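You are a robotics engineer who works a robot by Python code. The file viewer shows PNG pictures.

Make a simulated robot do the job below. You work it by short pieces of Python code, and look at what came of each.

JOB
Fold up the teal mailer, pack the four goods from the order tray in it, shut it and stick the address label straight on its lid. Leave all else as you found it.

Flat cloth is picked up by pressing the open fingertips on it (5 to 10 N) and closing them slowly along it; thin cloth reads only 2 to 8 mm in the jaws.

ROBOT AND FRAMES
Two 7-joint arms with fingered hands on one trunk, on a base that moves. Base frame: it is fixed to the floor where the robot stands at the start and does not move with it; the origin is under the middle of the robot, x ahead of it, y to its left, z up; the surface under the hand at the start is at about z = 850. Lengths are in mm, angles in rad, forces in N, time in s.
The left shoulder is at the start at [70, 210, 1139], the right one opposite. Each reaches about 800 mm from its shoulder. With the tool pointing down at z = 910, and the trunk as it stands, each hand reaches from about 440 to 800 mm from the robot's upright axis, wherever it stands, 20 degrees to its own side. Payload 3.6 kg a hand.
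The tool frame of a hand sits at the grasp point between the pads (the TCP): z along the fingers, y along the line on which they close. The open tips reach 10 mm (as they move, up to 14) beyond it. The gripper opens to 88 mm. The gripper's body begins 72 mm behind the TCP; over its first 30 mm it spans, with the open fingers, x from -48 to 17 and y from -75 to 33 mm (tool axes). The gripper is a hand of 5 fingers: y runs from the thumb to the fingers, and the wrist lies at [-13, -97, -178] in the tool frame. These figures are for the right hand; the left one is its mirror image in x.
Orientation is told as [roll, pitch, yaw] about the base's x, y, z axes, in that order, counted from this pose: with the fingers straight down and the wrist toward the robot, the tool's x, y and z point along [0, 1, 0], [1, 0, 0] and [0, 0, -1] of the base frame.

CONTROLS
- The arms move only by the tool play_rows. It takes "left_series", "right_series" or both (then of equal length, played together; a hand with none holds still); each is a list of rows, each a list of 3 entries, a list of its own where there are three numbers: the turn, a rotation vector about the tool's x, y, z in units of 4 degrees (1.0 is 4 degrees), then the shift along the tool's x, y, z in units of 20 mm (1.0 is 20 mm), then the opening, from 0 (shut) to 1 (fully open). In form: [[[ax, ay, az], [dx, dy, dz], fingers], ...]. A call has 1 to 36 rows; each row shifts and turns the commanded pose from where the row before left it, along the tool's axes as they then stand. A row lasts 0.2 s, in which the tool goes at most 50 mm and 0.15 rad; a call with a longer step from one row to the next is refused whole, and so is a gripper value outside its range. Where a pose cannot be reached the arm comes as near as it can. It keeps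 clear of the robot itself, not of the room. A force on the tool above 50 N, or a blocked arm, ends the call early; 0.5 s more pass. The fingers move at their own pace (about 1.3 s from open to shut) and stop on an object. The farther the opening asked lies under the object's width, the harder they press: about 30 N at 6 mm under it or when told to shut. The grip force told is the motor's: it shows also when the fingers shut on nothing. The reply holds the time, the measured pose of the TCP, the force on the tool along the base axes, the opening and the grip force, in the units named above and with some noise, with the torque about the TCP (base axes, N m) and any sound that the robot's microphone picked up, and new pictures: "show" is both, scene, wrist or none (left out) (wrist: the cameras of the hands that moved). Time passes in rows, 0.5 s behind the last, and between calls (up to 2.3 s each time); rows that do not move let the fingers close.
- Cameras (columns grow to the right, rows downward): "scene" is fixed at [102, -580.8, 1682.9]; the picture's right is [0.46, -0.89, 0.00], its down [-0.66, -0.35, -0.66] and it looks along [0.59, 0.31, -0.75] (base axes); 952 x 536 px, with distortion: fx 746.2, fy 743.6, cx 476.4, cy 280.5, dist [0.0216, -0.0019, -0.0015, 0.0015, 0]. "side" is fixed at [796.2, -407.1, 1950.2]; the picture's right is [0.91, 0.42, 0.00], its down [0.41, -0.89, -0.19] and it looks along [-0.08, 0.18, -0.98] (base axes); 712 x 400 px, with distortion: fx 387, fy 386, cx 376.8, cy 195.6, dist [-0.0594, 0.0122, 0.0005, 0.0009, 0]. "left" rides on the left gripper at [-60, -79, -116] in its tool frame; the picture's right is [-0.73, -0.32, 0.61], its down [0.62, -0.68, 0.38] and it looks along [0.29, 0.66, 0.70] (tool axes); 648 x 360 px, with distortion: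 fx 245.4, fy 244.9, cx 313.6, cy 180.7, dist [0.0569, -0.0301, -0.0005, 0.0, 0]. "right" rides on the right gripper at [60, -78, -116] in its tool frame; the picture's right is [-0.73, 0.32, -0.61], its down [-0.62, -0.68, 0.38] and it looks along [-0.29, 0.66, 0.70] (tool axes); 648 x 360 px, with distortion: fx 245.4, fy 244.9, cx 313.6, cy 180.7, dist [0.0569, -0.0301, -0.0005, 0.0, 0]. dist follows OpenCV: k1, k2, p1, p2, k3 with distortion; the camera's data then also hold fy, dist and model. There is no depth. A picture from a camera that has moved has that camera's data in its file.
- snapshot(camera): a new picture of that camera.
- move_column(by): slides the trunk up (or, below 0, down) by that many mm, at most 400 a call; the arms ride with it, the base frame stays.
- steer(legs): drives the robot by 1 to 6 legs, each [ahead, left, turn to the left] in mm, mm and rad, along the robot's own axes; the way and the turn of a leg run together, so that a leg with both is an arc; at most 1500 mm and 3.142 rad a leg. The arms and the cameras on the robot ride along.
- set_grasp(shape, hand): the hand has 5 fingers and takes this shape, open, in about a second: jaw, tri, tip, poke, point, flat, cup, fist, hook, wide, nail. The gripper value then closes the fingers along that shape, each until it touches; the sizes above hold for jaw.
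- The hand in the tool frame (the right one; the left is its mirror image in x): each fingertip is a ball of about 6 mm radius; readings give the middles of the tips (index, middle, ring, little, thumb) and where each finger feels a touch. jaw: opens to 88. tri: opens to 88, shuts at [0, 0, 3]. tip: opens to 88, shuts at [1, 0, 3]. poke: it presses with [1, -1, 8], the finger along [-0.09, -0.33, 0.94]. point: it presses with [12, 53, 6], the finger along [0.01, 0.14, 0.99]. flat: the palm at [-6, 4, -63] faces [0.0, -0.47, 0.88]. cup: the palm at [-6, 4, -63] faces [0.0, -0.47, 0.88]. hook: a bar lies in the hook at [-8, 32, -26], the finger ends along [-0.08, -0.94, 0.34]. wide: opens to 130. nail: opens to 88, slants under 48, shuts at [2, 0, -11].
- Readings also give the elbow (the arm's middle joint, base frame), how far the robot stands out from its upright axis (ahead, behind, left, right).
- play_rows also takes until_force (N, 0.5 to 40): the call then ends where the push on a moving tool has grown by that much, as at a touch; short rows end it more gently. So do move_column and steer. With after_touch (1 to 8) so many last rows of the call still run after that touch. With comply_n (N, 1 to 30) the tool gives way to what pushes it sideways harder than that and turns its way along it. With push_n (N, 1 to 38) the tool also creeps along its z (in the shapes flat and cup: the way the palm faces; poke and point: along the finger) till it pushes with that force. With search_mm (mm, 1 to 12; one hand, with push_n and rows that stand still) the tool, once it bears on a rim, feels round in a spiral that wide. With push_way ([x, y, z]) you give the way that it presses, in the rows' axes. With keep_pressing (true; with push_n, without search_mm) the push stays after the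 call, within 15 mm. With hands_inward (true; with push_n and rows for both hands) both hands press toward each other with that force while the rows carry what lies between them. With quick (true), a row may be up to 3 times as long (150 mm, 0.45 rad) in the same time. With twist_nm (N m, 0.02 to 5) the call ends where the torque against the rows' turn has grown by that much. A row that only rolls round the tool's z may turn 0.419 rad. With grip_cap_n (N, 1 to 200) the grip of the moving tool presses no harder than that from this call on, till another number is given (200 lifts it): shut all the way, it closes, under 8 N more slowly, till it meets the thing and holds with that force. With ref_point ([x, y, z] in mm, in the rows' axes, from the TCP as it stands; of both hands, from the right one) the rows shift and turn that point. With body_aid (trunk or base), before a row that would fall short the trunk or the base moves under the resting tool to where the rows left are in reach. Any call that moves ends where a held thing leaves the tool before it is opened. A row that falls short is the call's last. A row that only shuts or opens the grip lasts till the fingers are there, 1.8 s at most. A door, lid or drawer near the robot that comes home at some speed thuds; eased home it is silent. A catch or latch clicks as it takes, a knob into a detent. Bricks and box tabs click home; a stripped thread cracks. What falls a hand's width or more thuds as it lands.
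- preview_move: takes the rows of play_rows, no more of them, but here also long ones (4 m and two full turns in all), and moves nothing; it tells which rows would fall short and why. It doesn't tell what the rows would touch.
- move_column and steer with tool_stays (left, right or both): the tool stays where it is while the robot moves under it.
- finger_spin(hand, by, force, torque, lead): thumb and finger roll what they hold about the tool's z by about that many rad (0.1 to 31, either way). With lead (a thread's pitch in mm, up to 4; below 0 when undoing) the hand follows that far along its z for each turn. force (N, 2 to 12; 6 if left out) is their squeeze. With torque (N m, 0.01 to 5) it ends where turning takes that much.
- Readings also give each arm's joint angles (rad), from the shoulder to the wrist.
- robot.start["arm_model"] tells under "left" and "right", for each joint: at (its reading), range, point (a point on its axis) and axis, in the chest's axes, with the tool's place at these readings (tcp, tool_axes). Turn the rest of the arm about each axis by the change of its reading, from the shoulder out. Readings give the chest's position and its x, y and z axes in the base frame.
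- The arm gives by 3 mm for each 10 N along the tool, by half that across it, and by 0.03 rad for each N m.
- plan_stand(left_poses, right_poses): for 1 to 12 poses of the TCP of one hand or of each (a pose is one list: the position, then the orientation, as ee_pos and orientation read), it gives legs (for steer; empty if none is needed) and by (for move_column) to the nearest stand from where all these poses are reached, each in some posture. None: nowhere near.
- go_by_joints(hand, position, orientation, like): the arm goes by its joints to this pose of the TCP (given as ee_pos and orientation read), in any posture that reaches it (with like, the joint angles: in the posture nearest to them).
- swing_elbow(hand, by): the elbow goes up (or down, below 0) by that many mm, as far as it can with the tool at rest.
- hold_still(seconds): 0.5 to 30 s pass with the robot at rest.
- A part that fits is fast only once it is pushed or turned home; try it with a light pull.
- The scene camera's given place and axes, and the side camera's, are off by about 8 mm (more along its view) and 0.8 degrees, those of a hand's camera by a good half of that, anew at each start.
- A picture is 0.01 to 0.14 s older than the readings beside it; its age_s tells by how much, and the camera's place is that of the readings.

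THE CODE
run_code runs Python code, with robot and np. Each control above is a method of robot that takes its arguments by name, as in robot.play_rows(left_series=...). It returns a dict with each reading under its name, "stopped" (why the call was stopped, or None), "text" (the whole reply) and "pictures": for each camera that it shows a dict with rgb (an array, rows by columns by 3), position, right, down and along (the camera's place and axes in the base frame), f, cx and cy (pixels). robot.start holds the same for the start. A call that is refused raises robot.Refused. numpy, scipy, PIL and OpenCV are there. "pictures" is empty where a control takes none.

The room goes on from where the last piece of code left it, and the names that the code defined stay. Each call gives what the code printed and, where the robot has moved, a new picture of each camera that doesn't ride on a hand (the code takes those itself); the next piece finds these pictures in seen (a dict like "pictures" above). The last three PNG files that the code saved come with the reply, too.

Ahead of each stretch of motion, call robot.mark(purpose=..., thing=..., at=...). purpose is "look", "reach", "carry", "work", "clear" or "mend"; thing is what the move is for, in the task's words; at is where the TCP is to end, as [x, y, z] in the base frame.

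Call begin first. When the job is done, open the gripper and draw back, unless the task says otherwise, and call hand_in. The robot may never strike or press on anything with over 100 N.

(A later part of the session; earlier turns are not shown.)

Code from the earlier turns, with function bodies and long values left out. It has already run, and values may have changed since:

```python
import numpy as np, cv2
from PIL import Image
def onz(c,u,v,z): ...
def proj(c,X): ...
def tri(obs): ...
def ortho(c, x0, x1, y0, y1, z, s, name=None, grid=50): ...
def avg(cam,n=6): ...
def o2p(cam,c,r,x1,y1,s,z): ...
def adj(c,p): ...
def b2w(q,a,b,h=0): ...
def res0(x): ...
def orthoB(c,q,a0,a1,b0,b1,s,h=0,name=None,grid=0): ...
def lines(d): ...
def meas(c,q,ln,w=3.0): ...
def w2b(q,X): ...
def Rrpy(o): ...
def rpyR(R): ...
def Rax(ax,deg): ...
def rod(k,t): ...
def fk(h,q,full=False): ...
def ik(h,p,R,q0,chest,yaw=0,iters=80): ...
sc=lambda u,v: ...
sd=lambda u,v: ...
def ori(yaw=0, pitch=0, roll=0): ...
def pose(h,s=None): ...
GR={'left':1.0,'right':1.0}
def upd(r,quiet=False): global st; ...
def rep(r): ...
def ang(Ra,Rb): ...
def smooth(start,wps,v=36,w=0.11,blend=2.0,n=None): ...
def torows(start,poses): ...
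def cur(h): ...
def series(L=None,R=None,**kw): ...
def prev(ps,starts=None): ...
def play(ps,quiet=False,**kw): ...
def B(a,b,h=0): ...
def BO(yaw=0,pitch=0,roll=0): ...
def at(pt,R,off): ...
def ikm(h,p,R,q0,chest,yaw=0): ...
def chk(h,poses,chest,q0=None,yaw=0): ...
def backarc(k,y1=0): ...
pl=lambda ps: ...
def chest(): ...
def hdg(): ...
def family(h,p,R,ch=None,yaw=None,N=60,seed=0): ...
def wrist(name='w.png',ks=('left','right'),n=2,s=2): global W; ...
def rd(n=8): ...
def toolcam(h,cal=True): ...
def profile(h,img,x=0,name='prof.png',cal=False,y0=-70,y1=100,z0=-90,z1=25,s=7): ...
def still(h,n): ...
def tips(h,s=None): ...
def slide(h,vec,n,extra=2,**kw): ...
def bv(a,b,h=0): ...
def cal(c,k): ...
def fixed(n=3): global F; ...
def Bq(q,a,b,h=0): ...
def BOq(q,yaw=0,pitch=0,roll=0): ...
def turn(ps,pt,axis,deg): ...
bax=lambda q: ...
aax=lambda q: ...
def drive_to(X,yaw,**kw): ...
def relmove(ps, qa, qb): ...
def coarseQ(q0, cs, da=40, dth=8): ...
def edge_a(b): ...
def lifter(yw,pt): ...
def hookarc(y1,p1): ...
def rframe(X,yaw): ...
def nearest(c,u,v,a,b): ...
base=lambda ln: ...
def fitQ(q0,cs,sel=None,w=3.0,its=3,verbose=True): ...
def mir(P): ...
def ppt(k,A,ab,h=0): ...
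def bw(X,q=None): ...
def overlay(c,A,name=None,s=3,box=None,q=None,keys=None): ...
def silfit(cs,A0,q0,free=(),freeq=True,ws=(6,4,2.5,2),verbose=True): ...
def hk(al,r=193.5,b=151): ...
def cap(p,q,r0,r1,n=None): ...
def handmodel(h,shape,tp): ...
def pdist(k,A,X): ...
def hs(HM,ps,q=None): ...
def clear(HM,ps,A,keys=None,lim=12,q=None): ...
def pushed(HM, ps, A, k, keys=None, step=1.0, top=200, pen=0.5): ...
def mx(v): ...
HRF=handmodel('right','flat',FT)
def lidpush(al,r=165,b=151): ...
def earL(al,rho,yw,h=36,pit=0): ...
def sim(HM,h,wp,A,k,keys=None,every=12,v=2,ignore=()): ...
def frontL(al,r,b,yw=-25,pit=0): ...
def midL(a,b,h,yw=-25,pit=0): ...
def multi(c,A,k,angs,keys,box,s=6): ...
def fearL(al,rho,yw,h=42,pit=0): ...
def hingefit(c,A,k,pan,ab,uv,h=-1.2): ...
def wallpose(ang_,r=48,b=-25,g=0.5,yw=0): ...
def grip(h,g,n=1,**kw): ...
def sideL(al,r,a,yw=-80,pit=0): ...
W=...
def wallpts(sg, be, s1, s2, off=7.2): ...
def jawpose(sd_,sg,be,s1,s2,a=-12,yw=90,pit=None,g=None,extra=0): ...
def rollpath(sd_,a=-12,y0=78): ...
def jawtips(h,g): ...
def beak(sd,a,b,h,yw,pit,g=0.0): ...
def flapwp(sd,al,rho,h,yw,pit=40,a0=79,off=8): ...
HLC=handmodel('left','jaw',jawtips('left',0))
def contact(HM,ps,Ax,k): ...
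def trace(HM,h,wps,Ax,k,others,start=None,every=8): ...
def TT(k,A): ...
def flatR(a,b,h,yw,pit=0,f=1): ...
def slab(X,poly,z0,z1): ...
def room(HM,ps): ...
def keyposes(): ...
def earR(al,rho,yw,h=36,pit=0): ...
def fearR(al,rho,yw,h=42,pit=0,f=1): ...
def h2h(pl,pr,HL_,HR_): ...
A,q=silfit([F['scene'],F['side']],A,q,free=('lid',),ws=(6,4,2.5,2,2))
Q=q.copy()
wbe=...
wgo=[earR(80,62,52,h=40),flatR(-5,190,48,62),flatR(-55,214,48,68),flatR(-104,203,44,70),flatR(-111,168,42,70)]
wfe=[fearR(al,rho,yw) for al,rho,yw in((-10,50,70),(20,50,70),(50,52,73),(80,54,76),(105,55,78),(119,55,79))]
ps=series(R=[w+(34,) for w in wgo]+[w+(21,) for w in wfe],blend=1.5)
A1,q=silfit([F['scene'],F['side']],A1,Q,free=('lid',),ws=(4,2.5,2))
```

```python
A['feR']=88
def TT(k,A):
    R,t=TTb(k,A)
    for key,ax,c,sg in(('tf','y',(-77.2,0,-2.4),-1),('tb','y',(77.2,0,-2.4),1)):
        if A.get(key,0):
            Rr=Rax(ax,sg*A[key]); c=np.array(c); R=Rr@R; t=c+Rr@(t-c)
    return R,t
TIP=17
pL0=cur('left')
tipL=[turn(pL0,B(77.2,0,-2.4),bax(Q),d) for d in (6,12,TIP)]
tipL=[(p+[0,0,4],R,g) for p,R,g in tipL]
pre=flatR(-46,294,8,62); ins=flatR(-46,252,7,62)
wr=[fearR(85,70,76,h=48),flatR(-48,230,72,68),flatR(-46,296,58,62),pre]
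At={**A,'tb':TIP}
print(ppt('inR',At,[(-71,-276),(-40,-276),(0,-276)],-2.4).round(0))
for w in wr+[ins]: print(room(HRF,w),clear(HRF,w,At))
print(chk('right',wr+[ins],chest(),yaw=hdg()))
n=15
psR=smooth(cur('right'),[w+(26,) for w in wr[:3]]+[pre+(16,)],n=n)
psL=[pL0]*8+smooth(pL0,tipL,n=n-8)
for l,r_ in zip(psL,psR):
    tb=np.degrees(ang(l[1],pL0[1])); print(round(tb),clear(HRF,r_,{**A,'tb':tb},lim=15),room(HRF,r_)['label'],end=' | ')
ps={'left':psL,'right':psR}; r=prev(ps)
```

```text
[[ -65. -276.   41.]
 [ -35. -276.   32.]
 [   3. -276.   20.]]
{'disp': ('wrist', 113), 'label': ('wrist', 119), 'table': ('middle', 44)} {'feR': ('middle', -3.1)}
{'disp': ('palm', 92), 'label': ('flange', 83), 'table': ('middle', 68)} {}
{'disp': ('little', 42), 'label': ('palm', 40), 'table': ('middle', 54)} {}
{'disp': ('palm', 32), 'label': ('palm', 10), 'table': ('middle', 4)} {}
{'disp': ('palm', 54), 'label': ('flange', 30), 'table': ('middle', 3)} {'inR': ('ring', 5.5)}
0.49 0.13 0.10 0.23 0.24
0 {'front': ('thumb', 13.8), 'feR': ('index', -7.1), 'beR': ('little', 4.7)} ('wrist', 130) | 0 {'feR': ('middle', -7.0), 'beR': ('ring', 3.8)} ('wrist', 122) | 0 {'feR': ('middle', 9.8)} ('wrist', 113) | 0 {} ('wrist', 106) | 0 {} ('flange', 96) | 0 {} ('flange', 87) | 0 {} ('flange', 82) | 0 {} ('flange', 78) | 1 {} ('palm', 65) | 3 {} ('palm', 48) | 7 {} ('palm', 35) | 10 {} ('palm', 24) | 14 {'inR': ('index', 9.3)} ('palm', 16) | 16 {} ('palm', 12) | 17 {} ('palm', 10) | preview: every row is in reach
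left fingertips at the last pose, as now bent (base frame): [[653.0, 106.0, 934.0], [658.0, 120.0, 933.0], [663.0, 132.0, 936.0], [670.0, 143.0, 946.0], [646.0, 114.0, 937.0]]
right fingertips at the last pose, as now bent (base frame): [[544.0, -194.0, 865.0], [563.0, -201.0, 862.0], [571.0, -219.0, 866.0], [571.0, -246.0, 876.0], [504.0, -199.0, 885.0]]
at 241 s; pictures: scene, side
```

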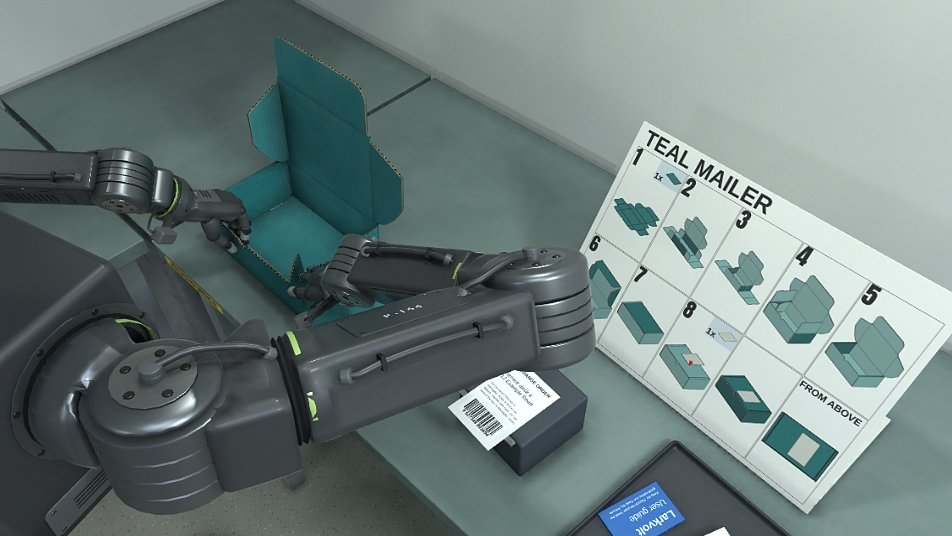

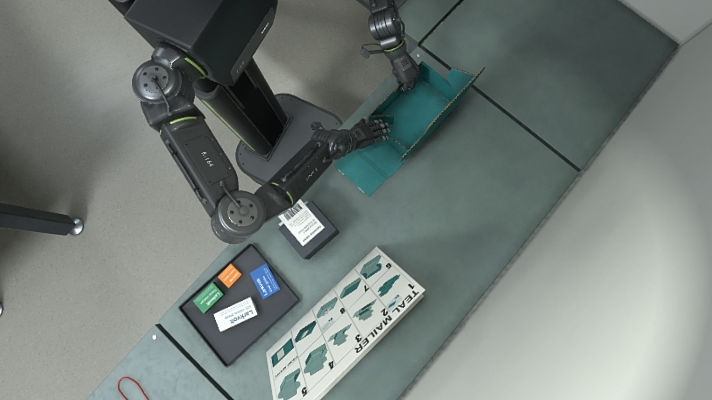

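```python
for yw,a0,b0 in((50,-62,292),(45,-62,292),(55,-70,290),(50,-72,290),(60,-80,285)):
    pre=flatR(a0,b0,9,yw); ins=flatR(-44,250,8,yw+4)
    print(yw,a0,b0,[(room(HRF,w),clear(HRF,w,At)) for w in(pre,ins)],chk('right',[flatR(a0,b0,58,yw),pre,ins],chest(),yaw=hdg()))
```

```text
50 -62 292 [({'disp': ('little', 59), 'label': ('palm', 45), 'table': ('middle', 5)}, {}), ({'disp': ('palm', 68), 'label': ('flange', 48), 'table': ('middle', 4)}, {'inR': ('middle', 3.1)})] (10) 0.11 0.19
45 -62 292 [({'disp': ('little', 62), 'label': ('palm', 52), 'table': ('middle', 5)}, {}), ({'disp': ('palm', 76), 'label': ('flange', 58), 'table': ('middle', 4)}, {'inR': ('middle', 3.2)})] (19) 0.08 0.16
55 -70 290 [({'disp': ('little', 62), 'label': ('palm', 44), 'table': ('middle', 5)}, {}), ({'disp': ('palm', 59), 'label': ('flange', 36), 'table': ('middle', 4)}, {'inR': ('middle', 3.3)})] (6) 0.12 0.22
50 -72 290 [({'disp': ('little', 67), 'label': ('palm', 53), 'table': ('middle', 5)}, {}), ({'disp': ('palm', 68), 'label': ('flange', 48), 'table': ('middle', 4)}, {'inR': ('middle', 3.1)})] (18) 0.09 0.19
60 -80 285 [({'disp': ('little', 68), 'label': ('palm', 47), 'table': ('middle', 5)}, {}), ({'disp': ('palm', 50), 'label': ('flange', 27), 'table': ('middle', 4)}, {'inR': ('ring', 2.9)})] (3) 0.13 0.25
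at 241 s; pictures: none, as the robot has not moved
```

```python
pre=flatR(-70,292,9,55); ins=flatR(-44,250,8,59)
wr=[fearR(85,70,76,h=42),flatR(-52,230,38,66),flatR(-68,294,26,56),pre]
n=14
psR=smooth(cur('right'),[w+(28,) for w in wr[:3]]+[pre+(5,)],n=n)
psL=[pL0]*8+smooth(pL0,tipL,n=n-8,blend=1.5)
for l,r_ in zip(psL,psR):
    tb=np.degrees(ang(l[1],pL0[1])); print(round(tb),clear(HRF,r_,{**A,'tb':tb},lim=15),room(HRF,r_)['label'][1],end=' | ')
ps={'left':psL,'right':psR}; r=prev(ps)
if 'every row' in r['text']:
    robot.mark(purpose='reach',thing='underside of the right wing of the teal mailer',at=pre[0].round(0).tolist())
    r=play(ps)
    fixed(2); A1={**A,'tb':TIP}
    A1,q=silfit([F['scene'],F['side']],A1,Q,free=('lid','tb'),ws=(8,6,4,2.5,2))
    overlay(F['side'],A1,'b.png',s=6,q=q)
    W['right']=avg('right',2); overlay(cal(W['right'],'right'),A1,'c.png',s=2,q=q,box=(0,0,648,360))
    print(tips('right').round(0), clear(HRF,ins,A1,q=q))
```

```text
0 {'front': ('thumb', 14.3), 'feR': ('middle', -6.9), 'beR': ('little', 5.6)} 128 | 0 {'feR': ('middle', -6.7), 'beR': ('ring', 5.9)} 117 | 0 {} 102 | 0 {} 90 | 0 {} 76 | 0 {} 63 | 0 {} 56 | 0 {} 52 | 1 {} 43 | 5 {'inR': ('middle', 13.3)} 40 | 9 {'inR': ('middle', 10.1)} 41 | 12 {} 42 | 16 {} 42 | 17 {} 43 | preview: every row is in reach
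left fingertips at the last pose, as now bent (base frame): [[653.0, 107.0, 935.0], [658.0, 120.0, 933.0], [663.0, 132.0, 936.0], [670.0, 144.0, 946.0], [646.0, 114.0, 937.0]]
right fingertips at the last pose, as now bent (base frame): [[523.0, -183.0, 866.0], [541.0, -192.0, 862.0], [547.0, -211.0, 866.0], [543.0, -237.0, 876.0], [483.0, -183.0, 886.0]]
t 244.7 stopped: None
  L [650.5, 111.0, 935.8] box [-55.5  32.4  83.4] rpy [ -2.9  14.8 -25.7] F [-0.7, 0.8, 0.1] w 0.0 g 26.0
  R [464.2, -241.5, 846.7] box [-126.5 -360.    -5.7] rpy [ 0.  -0.2 37.6] F [0.3, -0.6, 0.0] w 80.5 g 0.1
   | left_touch: [[-6.5, 0.6, 2.2], [9.7, -0.8, 3.3], [23.7, -3.4, 0.3], -, [0.4, -3.7, 1.6]]
   | left joints allow a turn about the tool's z of: [1.745, -1.92]
   | right joints allow a turn about the tool's z of: [0.698, -0.524]
   | stops so far: 1, the hardest at 52 N
[339, 371] pts, mad 0.49 [696.5  66. ] -16.58 {'lid': -2.0, 'tb': 14.6}
[[ -88. -287.   15.]
 [ -68. -292.   11.]
 [ -58. -308.   14.]
 [ -53. -335.   24.]
 [-128. -301.   35.]] {'inR': ('middle', 0.8)}
at 245 s; pictures: scene, side, b.png, c.png
```

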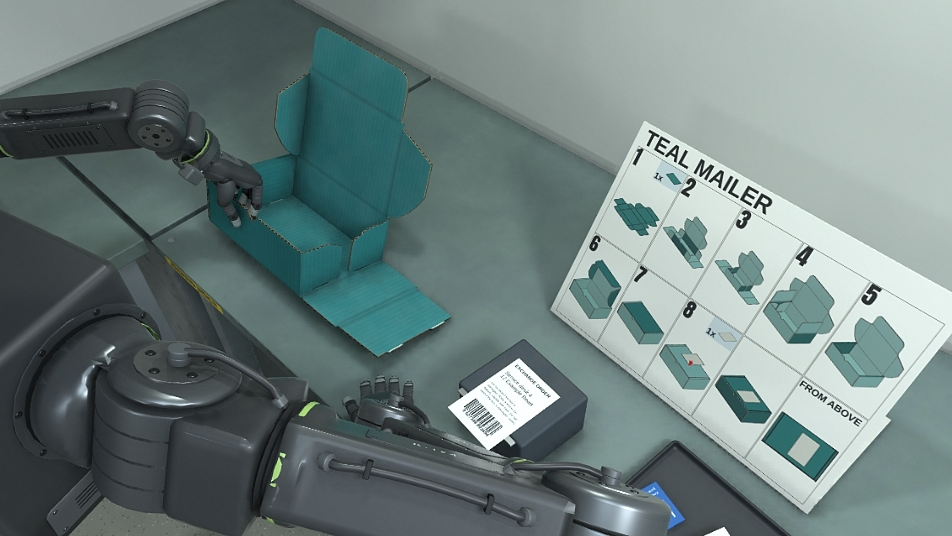

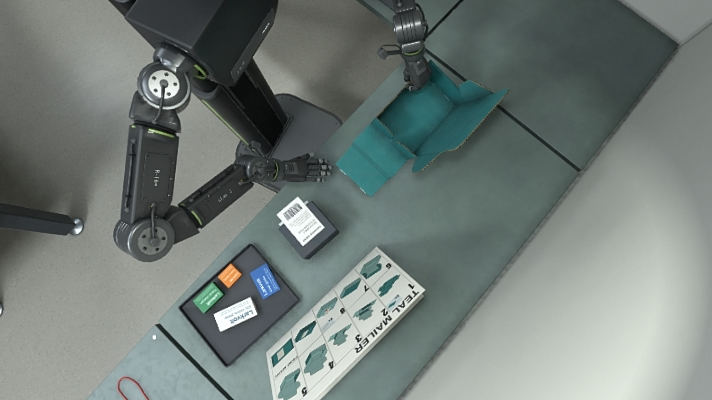

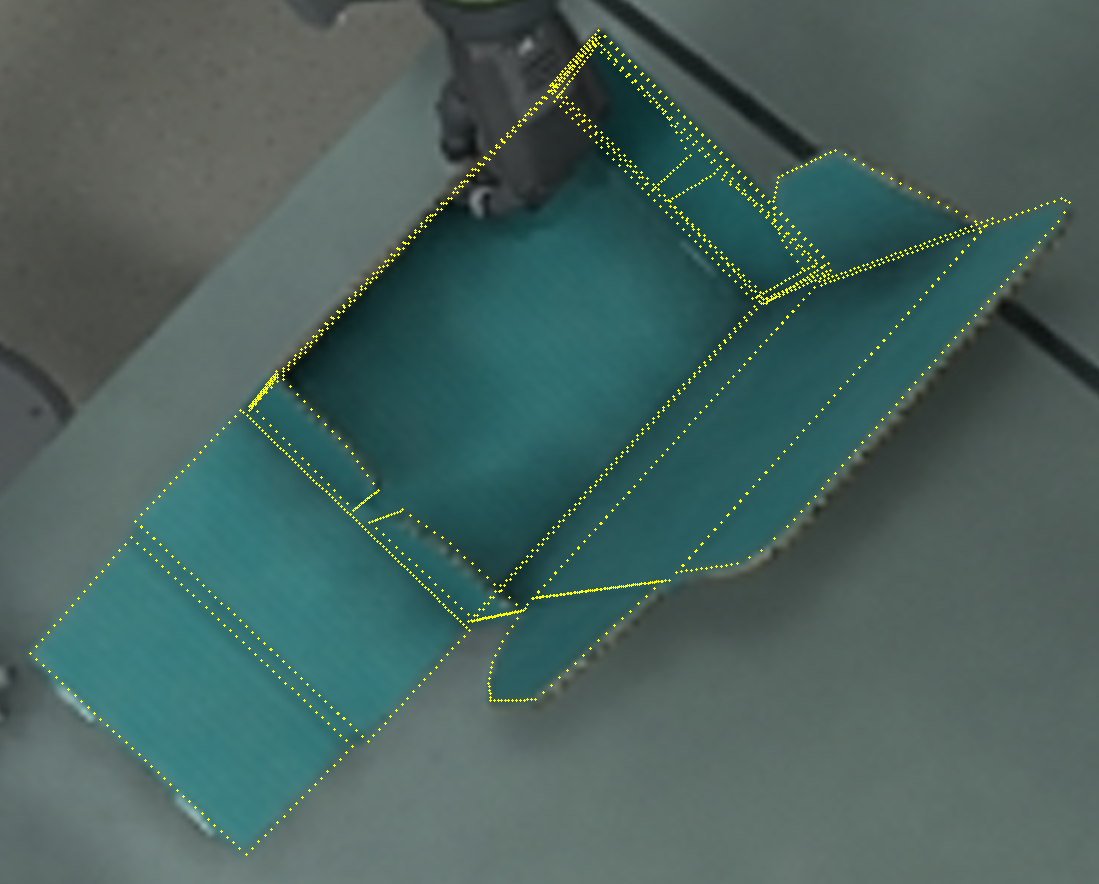

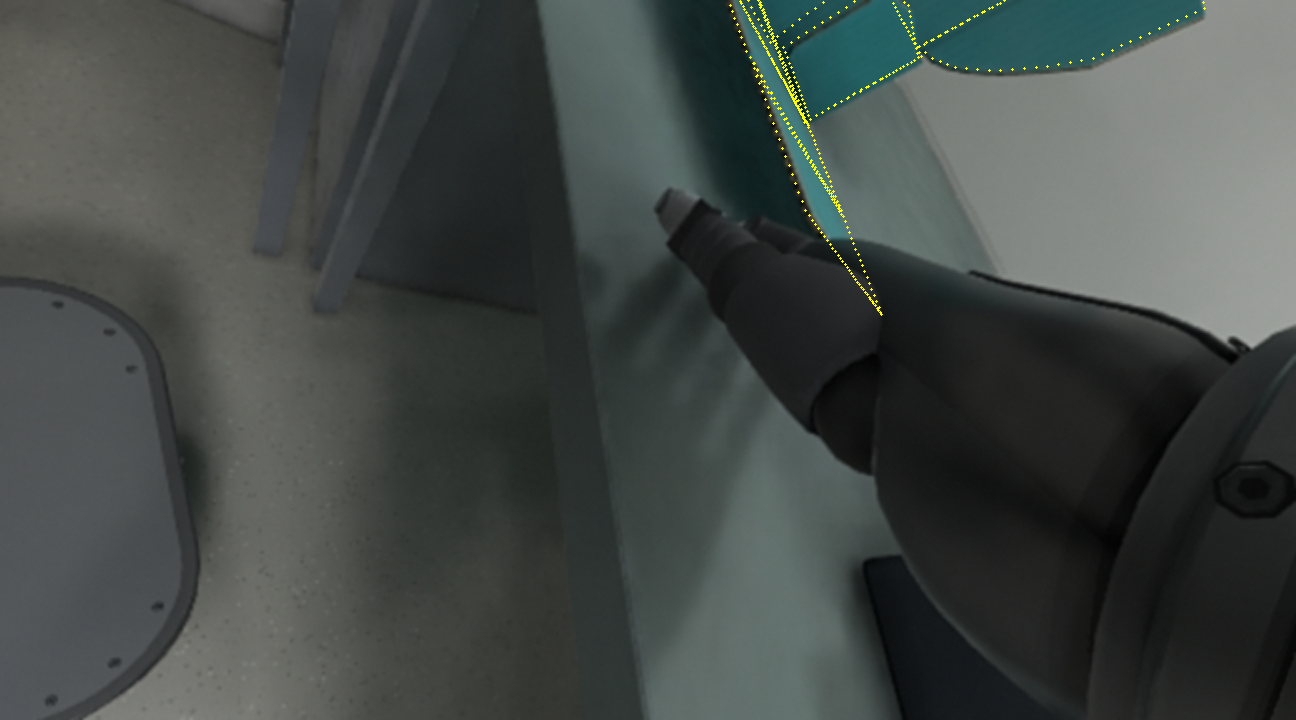

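```python
def play(ps,quiet=False,starts={},**kw):
    rows={h:torows(starts.get(h) or cur(h),p) for h,p in ps.items()}; n=len(next(iter(rows.values())))
    k=int(np.ceil(n/36)); m=int(np.ceil(n/k))
    for i in range(0,n,m):
        r=robot.play_rows(**{h+'_series':x[i:i+m] for h,x in rows.items()},**kw)
        for h in rows: GR[h]=rows[h][min(i+m,n)-1][2]
        upd(r,quiet or (i+m<n and not r['stopped']))
        if r['stopped']: break
    return r
def sideRf(sg,a,yw,pit,s2=45,be=5):
    th,fi=wallpts(sg,be,40,s2); return flatR(a,fi[0],fi[1],yw,pit)
ins=flatR(-42,248,7,59)
wraise=[sideRf(14,-36,62,0),sideRf(30,-26,68,2),sideRf(48,-16,73,8),sideRf(64,-8,77,15),sideRf(76,-4,78,20)]
for w,sg in zip(wraise,(14,30,48,64,76)): print(clear(HRF,w,{**A,'sideR':sg,'inR':5},lim=15),room(HRF,w)['label'])
HRJ=handmodel('right','jaw',jawtips('right',1)); 
for sg in(55,60,65): print(sg,clear(HRJ,wraise[-1],{**A,'sideR':sg,'inR':5}))
stL=psL[-1]
psR=smooth(cur('right'),[ins],v=16,blend=1); n1=len(psR)
dnL=smooth(stL,[tipL[1],tipL[0],(pL0[0]+[0,0,4],pL0[1],0.),pL0],n=6,blend=1.5)
hold=(ins[0]+[0,0,4],ins[1],1.0)
psR+=smooth(ins,[hold],n=5,blend=1)+smooth(hold,wraise,v=22,blend=1.5)
psL2=[stL]*n1+dnL; psL2+=[pL0]*(len(psR)-len(psL2))
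ps={'left':psL2,'right':psR}; print(len(psR)); r=prev(ps,starts={'left':stL,'right':cur('right')})
```

```text
{'inR': ('middle', -7.4)} ('flange', 43)
{'inR': ('index', -5.9)} ('flange', 61)
{'inR': ('index', -2.2)} ('flange', 78)
{'inR': ('middle', -0.3)} ('flange', 89)
{'inR': ('middle', -0.3)} ('wrist', 84)
55 {'inR': ('index', -8.7)}
60 {'inR': ('middle', -6.2)}
65 {'inR': ('middle', 5.7)}
19
preview: every row is in reach
left fingertips at the last pose, as now bent (base frame): [[634.0, 111.0, 889.0], [639.0, 126.0, 888.0], [643.0, 138.0, 891.0], [647.0, 150.0, 901.0], [627.0, 120.0, 889.0]]
right fingertips at the last pose, as now bent (base frame): [[625.0, -75.0, 978.0], [646.0, -77.0, 976.0], [658.0, -92.0, 977.0], [664.0, -120.0, 980.0], [586.0, -96.0, 984.0]]
at 245 s; pictures: scene, side
```

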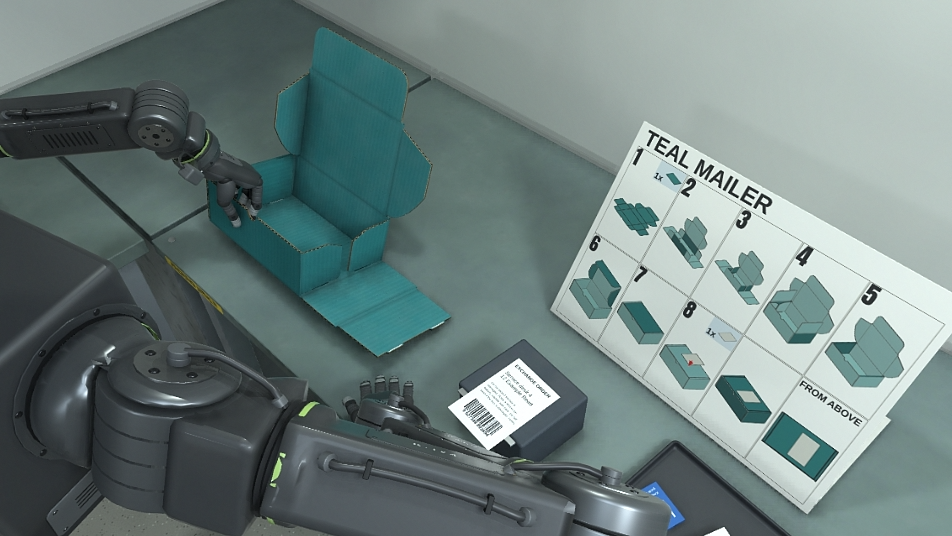

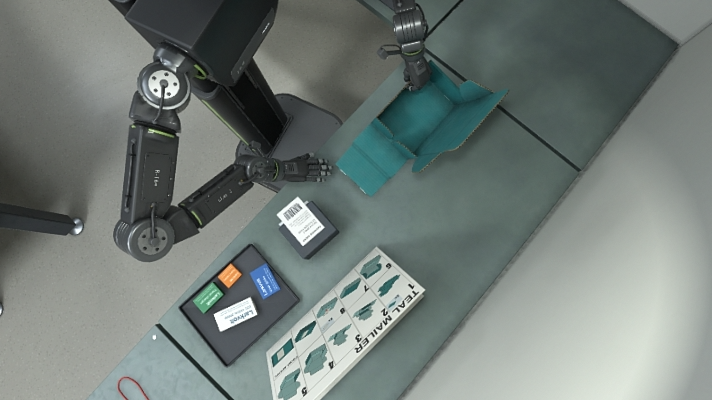

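```python
robot.mark(purpose='work',thing='right side wall of the teal mailer',at=wraise[-1][0].round(0).tolist())
r=play(ps,starts={'left':stL})
fixed(2); A1={**A,'sideR':76,'inR':4}
A1,q=silfit([F['scene'],F['side']],A1,Q,free=('lid',),ws=(6,4,2.5,2))
overlay(F['side'],A1,'b.png',s=6,q=q); overlay(F['scene'],A1,'a.png',s=3,q=q)
W['right']=avg('right',2);W['left']=avg('left',2)
Image.fromarray(np.vstack([overlay(cal(W[k],k),A1,s=2,q=q,box=(0,0,648,360)) for k in('left','right')])).save('c.png')
```

```text
t 249.1 stopped: None
  L [633.7, 116.7, 896.1] box [-73.2  32.7  43.7] rpy [ -0.2  -2.3 -25.7] F [0.5, 2.4, 12.4] w 0.0 g 26.2
  R [599.3, -141.3, 930.5] box [ -28.  -223.6   78.1] rpy [  0.  -19.6  60.3] F [0.3, -0.9, -1.3] w 80.5 g 0.0
   | left_touch: [[-4.8, 1.2, 2.3], [9.3, -2.1, 1.3], [21.8, -4.8, 0.3], -, [0.1, -3.7, 2.4]]
   | right_touch: [-, [-5.0, 94.1, -14.0], -, -, -]
   | left joints allow a turn about the tool's z of: [3.665, -0.524]
   | right joints allow a turn about the tool's z of: [1.222, -4.887]
   | stops so far: 1, the hardest at 52 N
[183, 670] pts, mad 0.63 [694.1  67.3] -12.63 {'lid': -2.1}
at 249 s; pictures: scene, side, b.png, a.png, c.png
```

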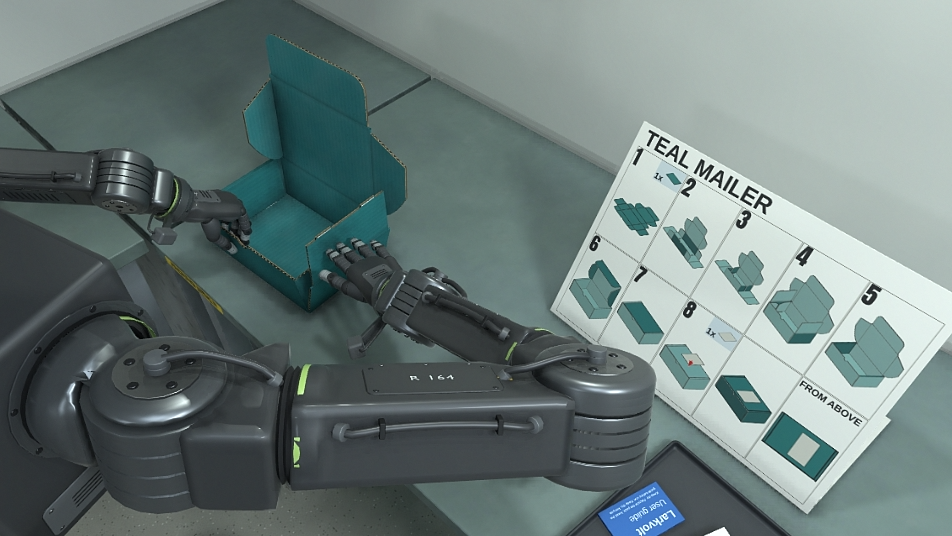

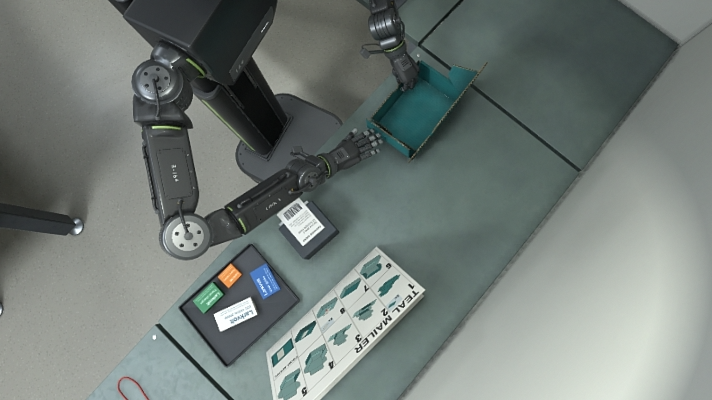

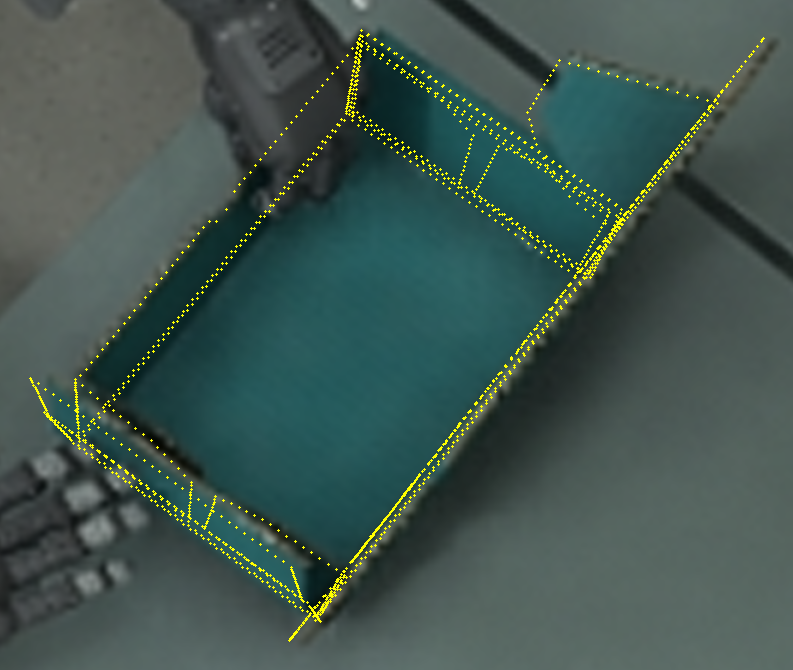

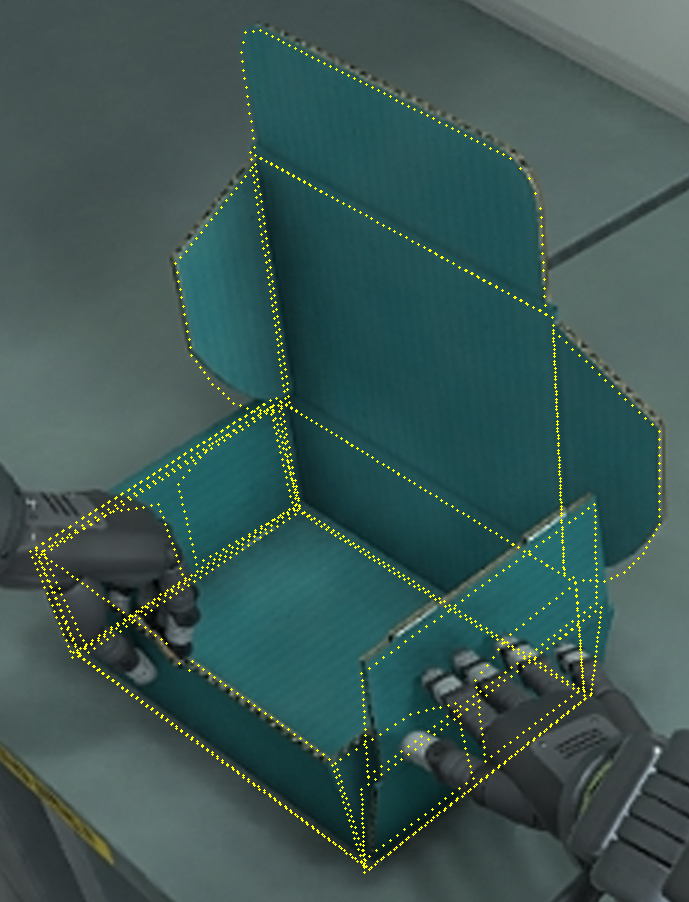

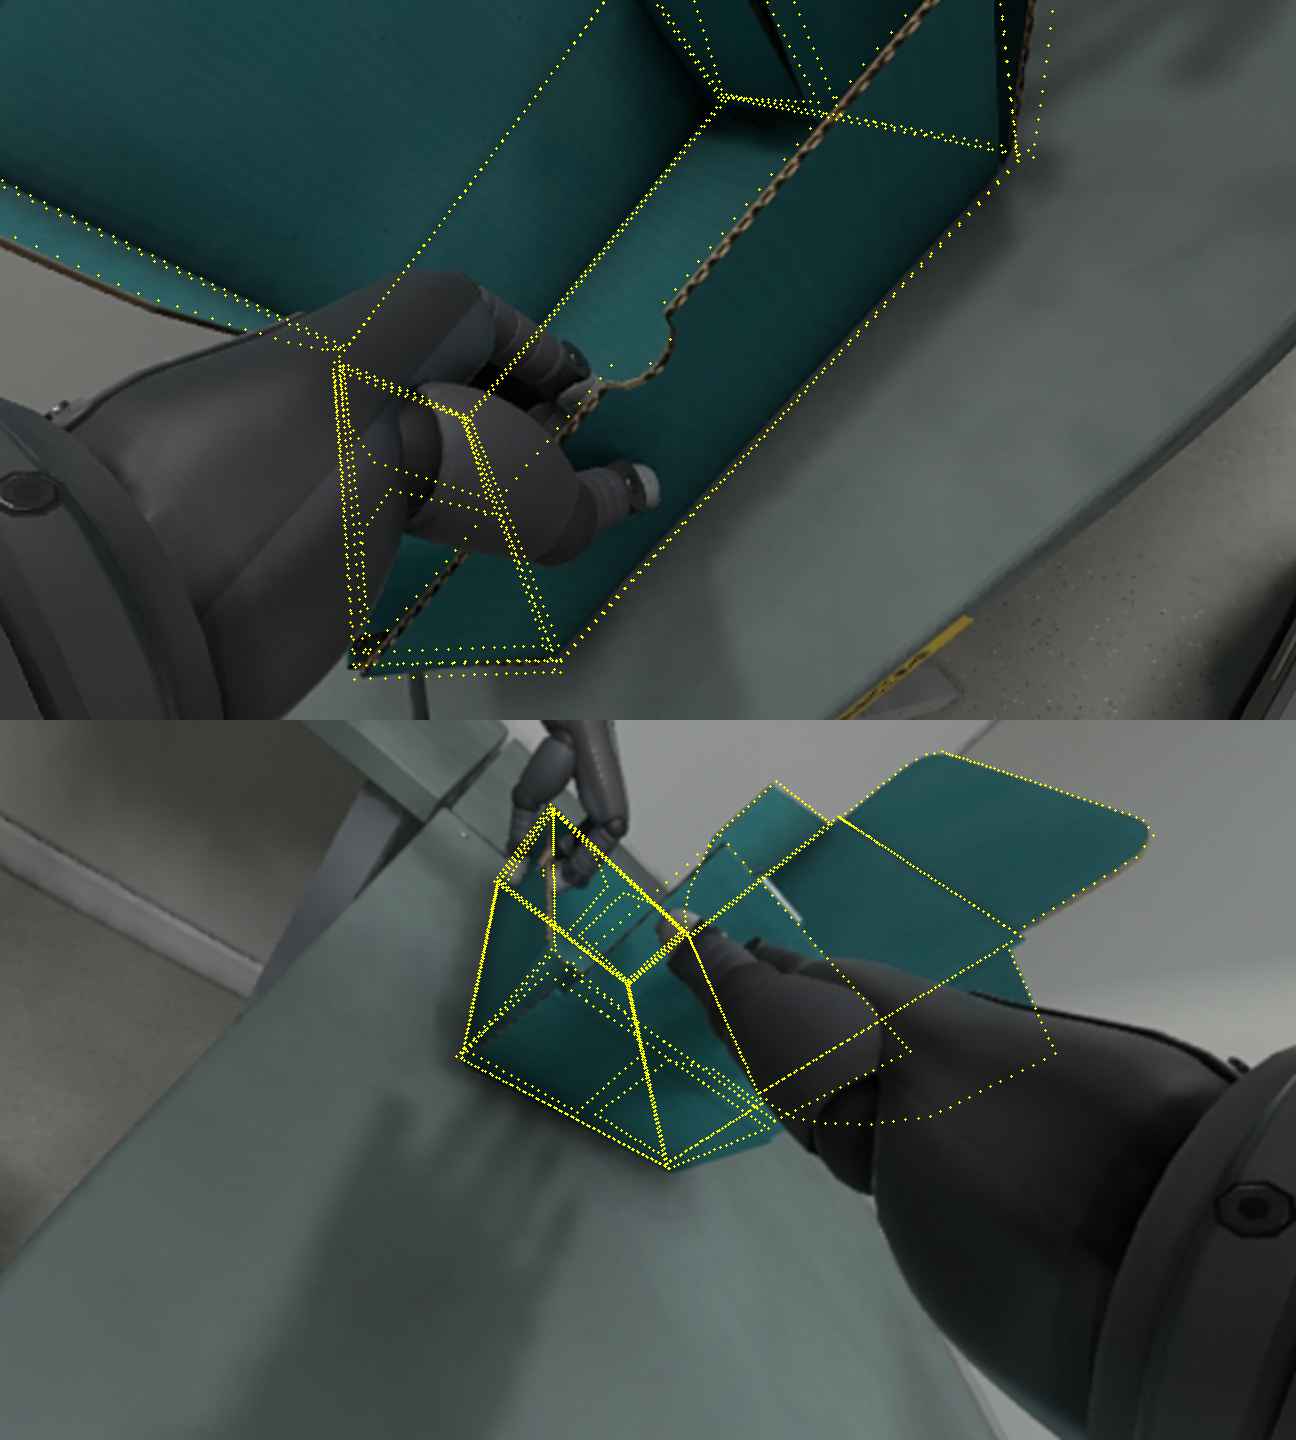

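```python
fixed(4); WL=cal(W['left'],'left'); WR=cal(W['right'],'right')
A1={**A,'sideR':72,'inR':5}
for it in range(2):
    A1,q=silfit([F['scene'],F['side'],WR],A1,q,free=('lid','sideR','inR'),ws=(5,4,2.5,2))
overlay(F['side'],A1,'b.png',s=7,q=q); overlay(F['scene'],A1,'a.png',s=3,q=q)
Image.fromarray(np.vstack([overlay(cal(W[k],k),A1,s=2,q=q,box=(0,0,648,360)) for k in('left','right')])).save('c.png')
print(w2b(q,pose('left')[0]), clear(HRF,pose('right'),A1,q=q))
```

```text
[197, 665, 197] pts, mad 0.60 [695.   66.9] -12.65 {'lid': -1.8, 'sideR': 73.0, 'inR': 1.2}
[197, 666, 198] pts, mad 0.60 [695.   66.8] -12.65 {'lid': -1.8, 'sideR': 73.1, 'inR': 1.2}
[-70.744  35.252  43.7  ] {'inR': ('index', -6.7)}
at 249 s; pictures: b.png, a.png, c.png
```

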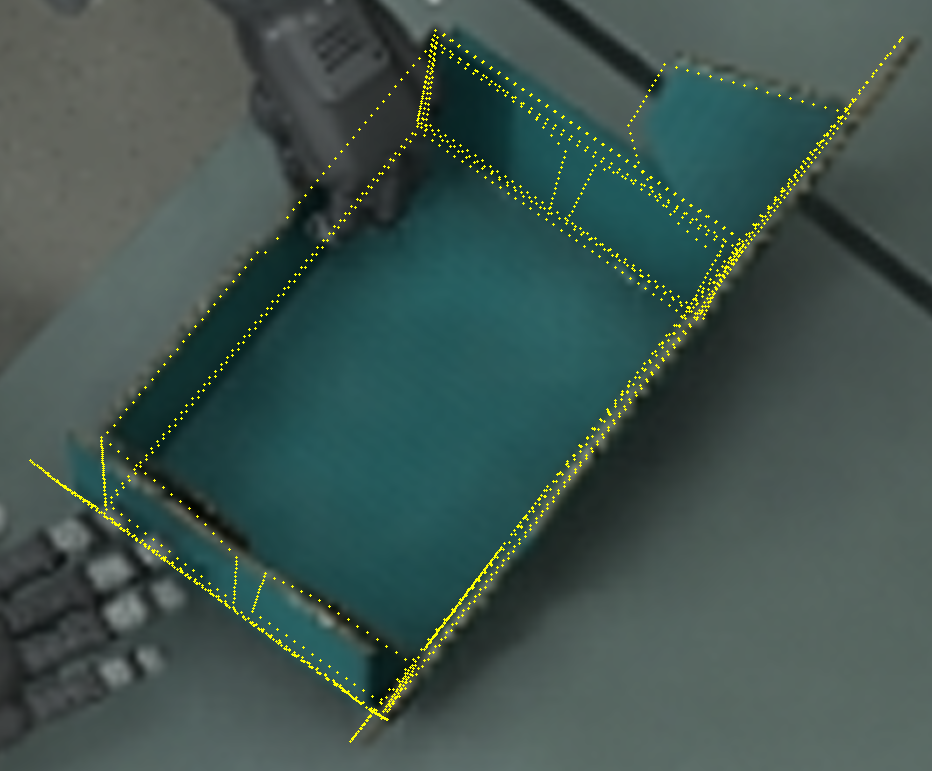

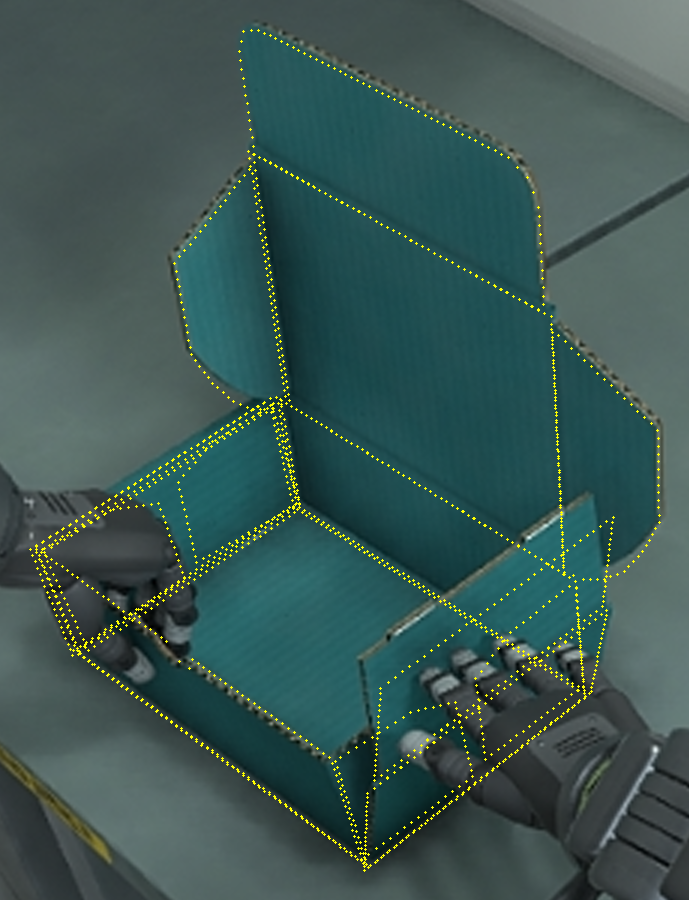

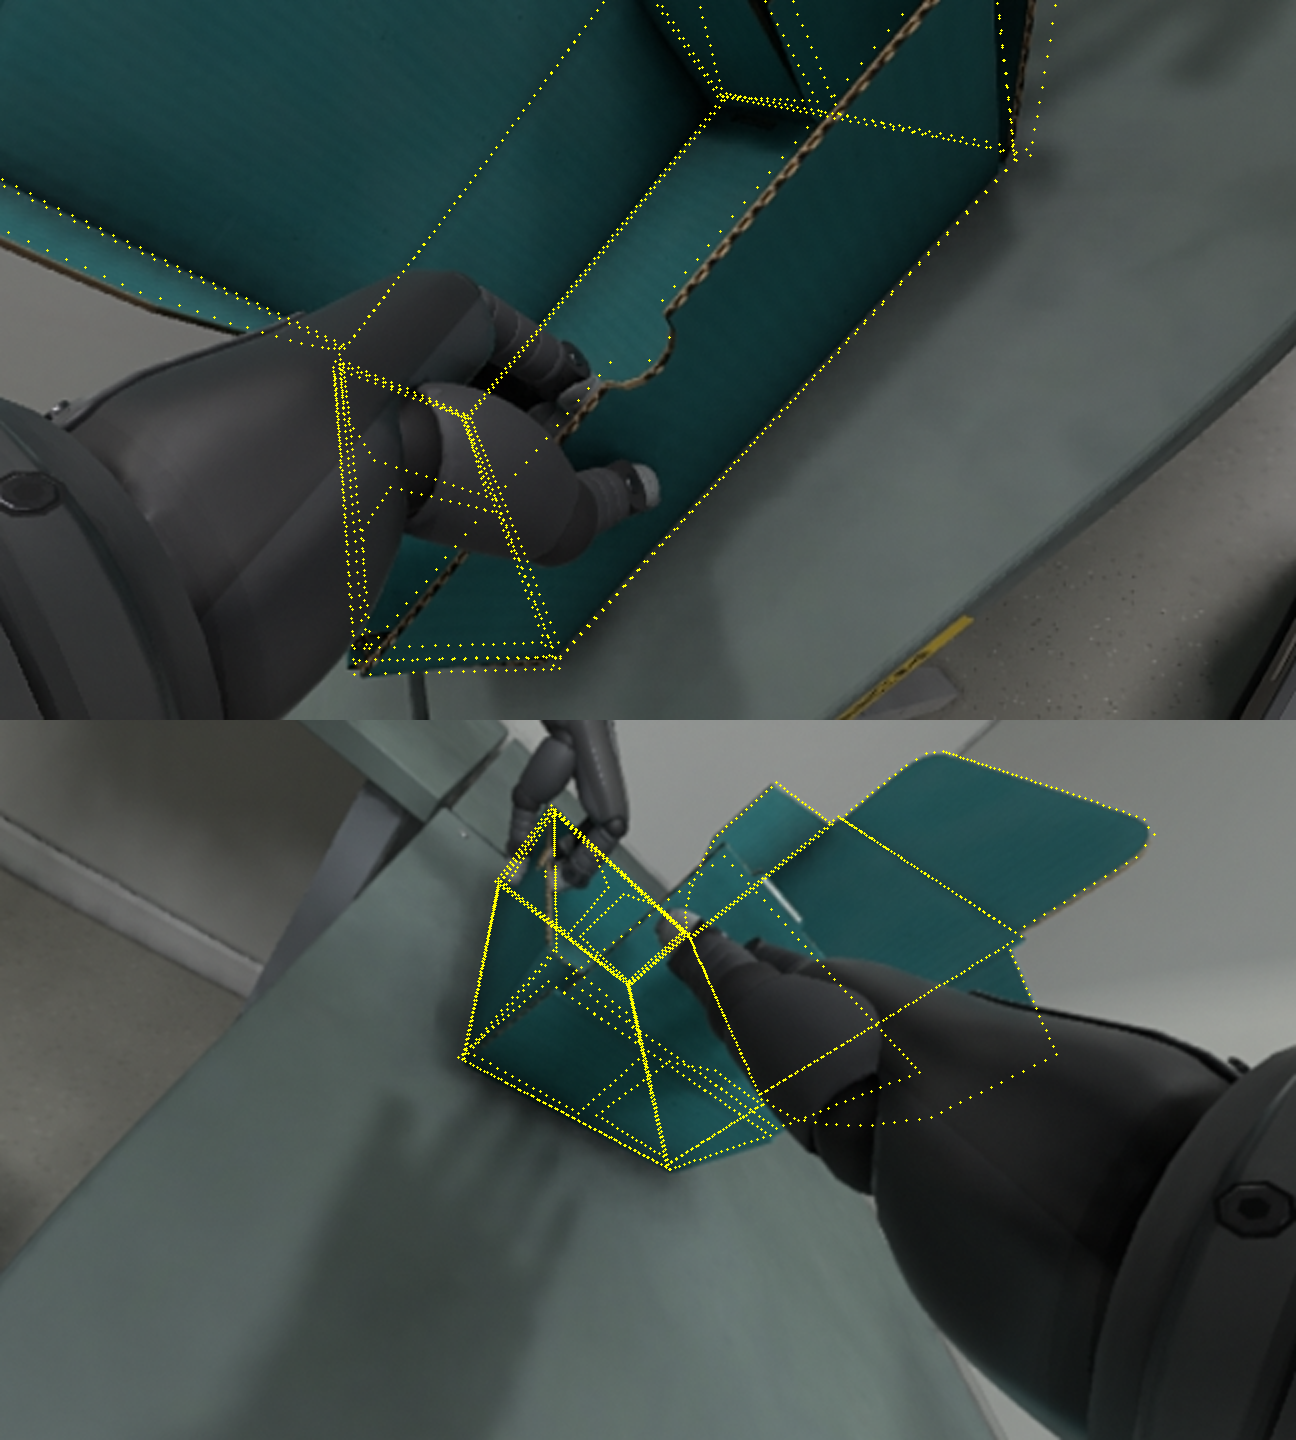

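```python
Q=np.array([696.5,66.0,np.radians(-13.1),852.4])
a_=-12
w1=[jawpose('R',80,8,50,50,a_,78,40,.98)]+[jawpose('R',90,be,50,50,a_,yw,45,.98) for be,yw in((12,84),(35,88),(60,90))]+[jawpose('R',90,85,46,52,a_)]
w2=[jawpose('R',90,be,s1,s2,a_) for be,s1,s2 in((100,40,50),(115,36,48),(130,35,46),(145,36,44),(160,39,43),(172,42,42))]
print(chk('right',w1+w2,chest(),yaw=hdg()), [h2h(cur('left'),w,HLC,HRJ) for w in w1+w2])
ps=series(R=w1,v=22,w=.09); r=prev(ps); r=prev(series(R=w1+w2,v=22,w=.09))
```

```text
0.62 0.77 0.84 0.85 0.89 0.73 0.51 0.32 0.20 0.13 0.16 [154, 129, 110, 91, 74, 69, 69, 71, 74, 78, 82]
preview: every row is in reach
right fingertips at the last pose, as now bent (base frame): [[663.0, 21.0, 988.0], [684.0, 25.0, 988.0], [699.0, 14.0, 988.0], [713.0, -10.0, 982.0], [631.0, -10.0, 977.0]]
preview: every row is in reach
right fingertips at the last pose, as now bent (base frame): [[668.0, 41.0, 917.0], [688.0, 43.0, 910.0], [704.0, 34.0, 916.0], [718.0, 11.0, 925.0], [636.0, 12.0, 933.0]]
at 249 s; pictures: scene, side
```

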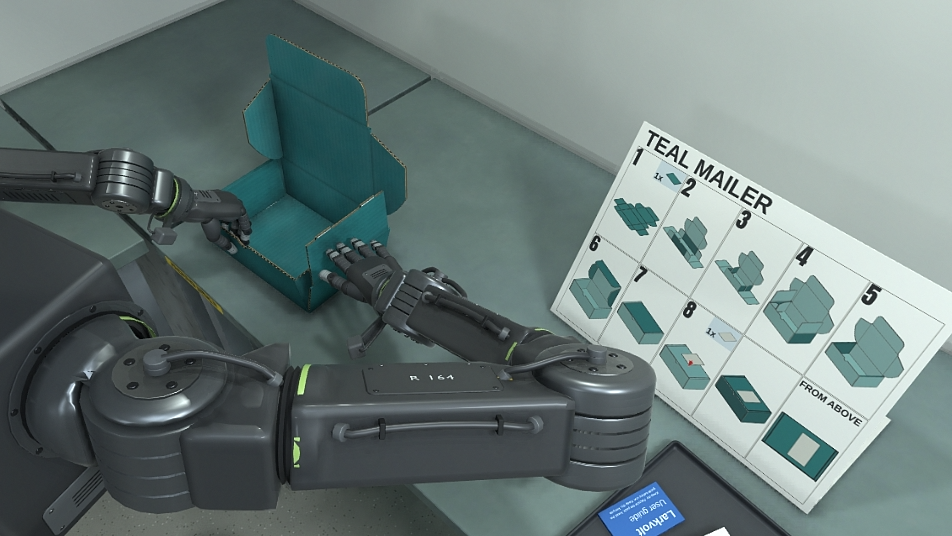

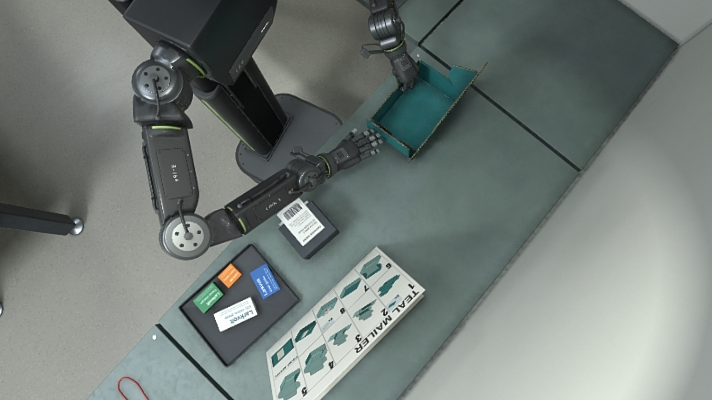

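```python
robot.mark(purpose='work',thing='right side wall of the teal mailer',at=w1[-1][0].round(0).tolist())
r=upd(robot.set_grasp(shape='jaw',hand='right'),True); GR['right']=1.0; print(tips('right').round(0))
ps=series(R=w1,v=22,w=.09)
r=play(ps)
fixed(2); A.update(sideR=90,topR=42,inR=42,feR=90,beR=90)
A1,q=silfit([F['scene'],F['side']],A,Q,free=('lid',),ws=(6,4,2.5,2))
overlay(F['side'],A1,'b.png',s=7); overlay(F['scene'],A1,'a.png',s=3)
W['right']=avg('right',2);W['left']=avg('left',2)
Image.fromarray(np.vstack([overlay(cal(W[k],k),A1,s=2,box=(0,0,648,360)) for k in('left','right')])).save('c.png')
```

```text
[[ -38. -177.   93.]
 [ -24. -178.   91.]
 [ -10. -182.   98.]
 [  -1. -196.  110.]
 [ -68. -261.   61.]]
t 252.9 stopped: None
  L [633.8, 116.5, 896.1] box [-72.5  35.   43.7] rpy [ -0.2  -2.3 -25.8] F [1.6, 0.6, 13.1] w 0.0 g 26.1
  R [664.7, -22.5, 916.2] box [-10.9 -93.4  63.8] rpy [ -0.3 -45.1  77.2] F [0.4, -1.9, 2.1] w 77.4 g 0.2
   | left_touch: [[-4.8, 0.8, 1.7], [9.9, -2.1, 1.6], [22.4, -4.9, 0.4], -, [1.1, -2.6, 1.7]]
   | right_touch: [[4.1, 43.8, 6.9], [-9.8, 40.9, 6.5], -, -, -]
   | right joints allow a turn about the tool's z of: [1.92, -4.363]
   | stops so far: 1, the hardest at 52 N
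[228, 583] pts, mad 0.54 [695.1  69.4] -12.54 {'lid': -2.1}
at 253 s; pictures: scene, side, b.png, a.png, c.png
```

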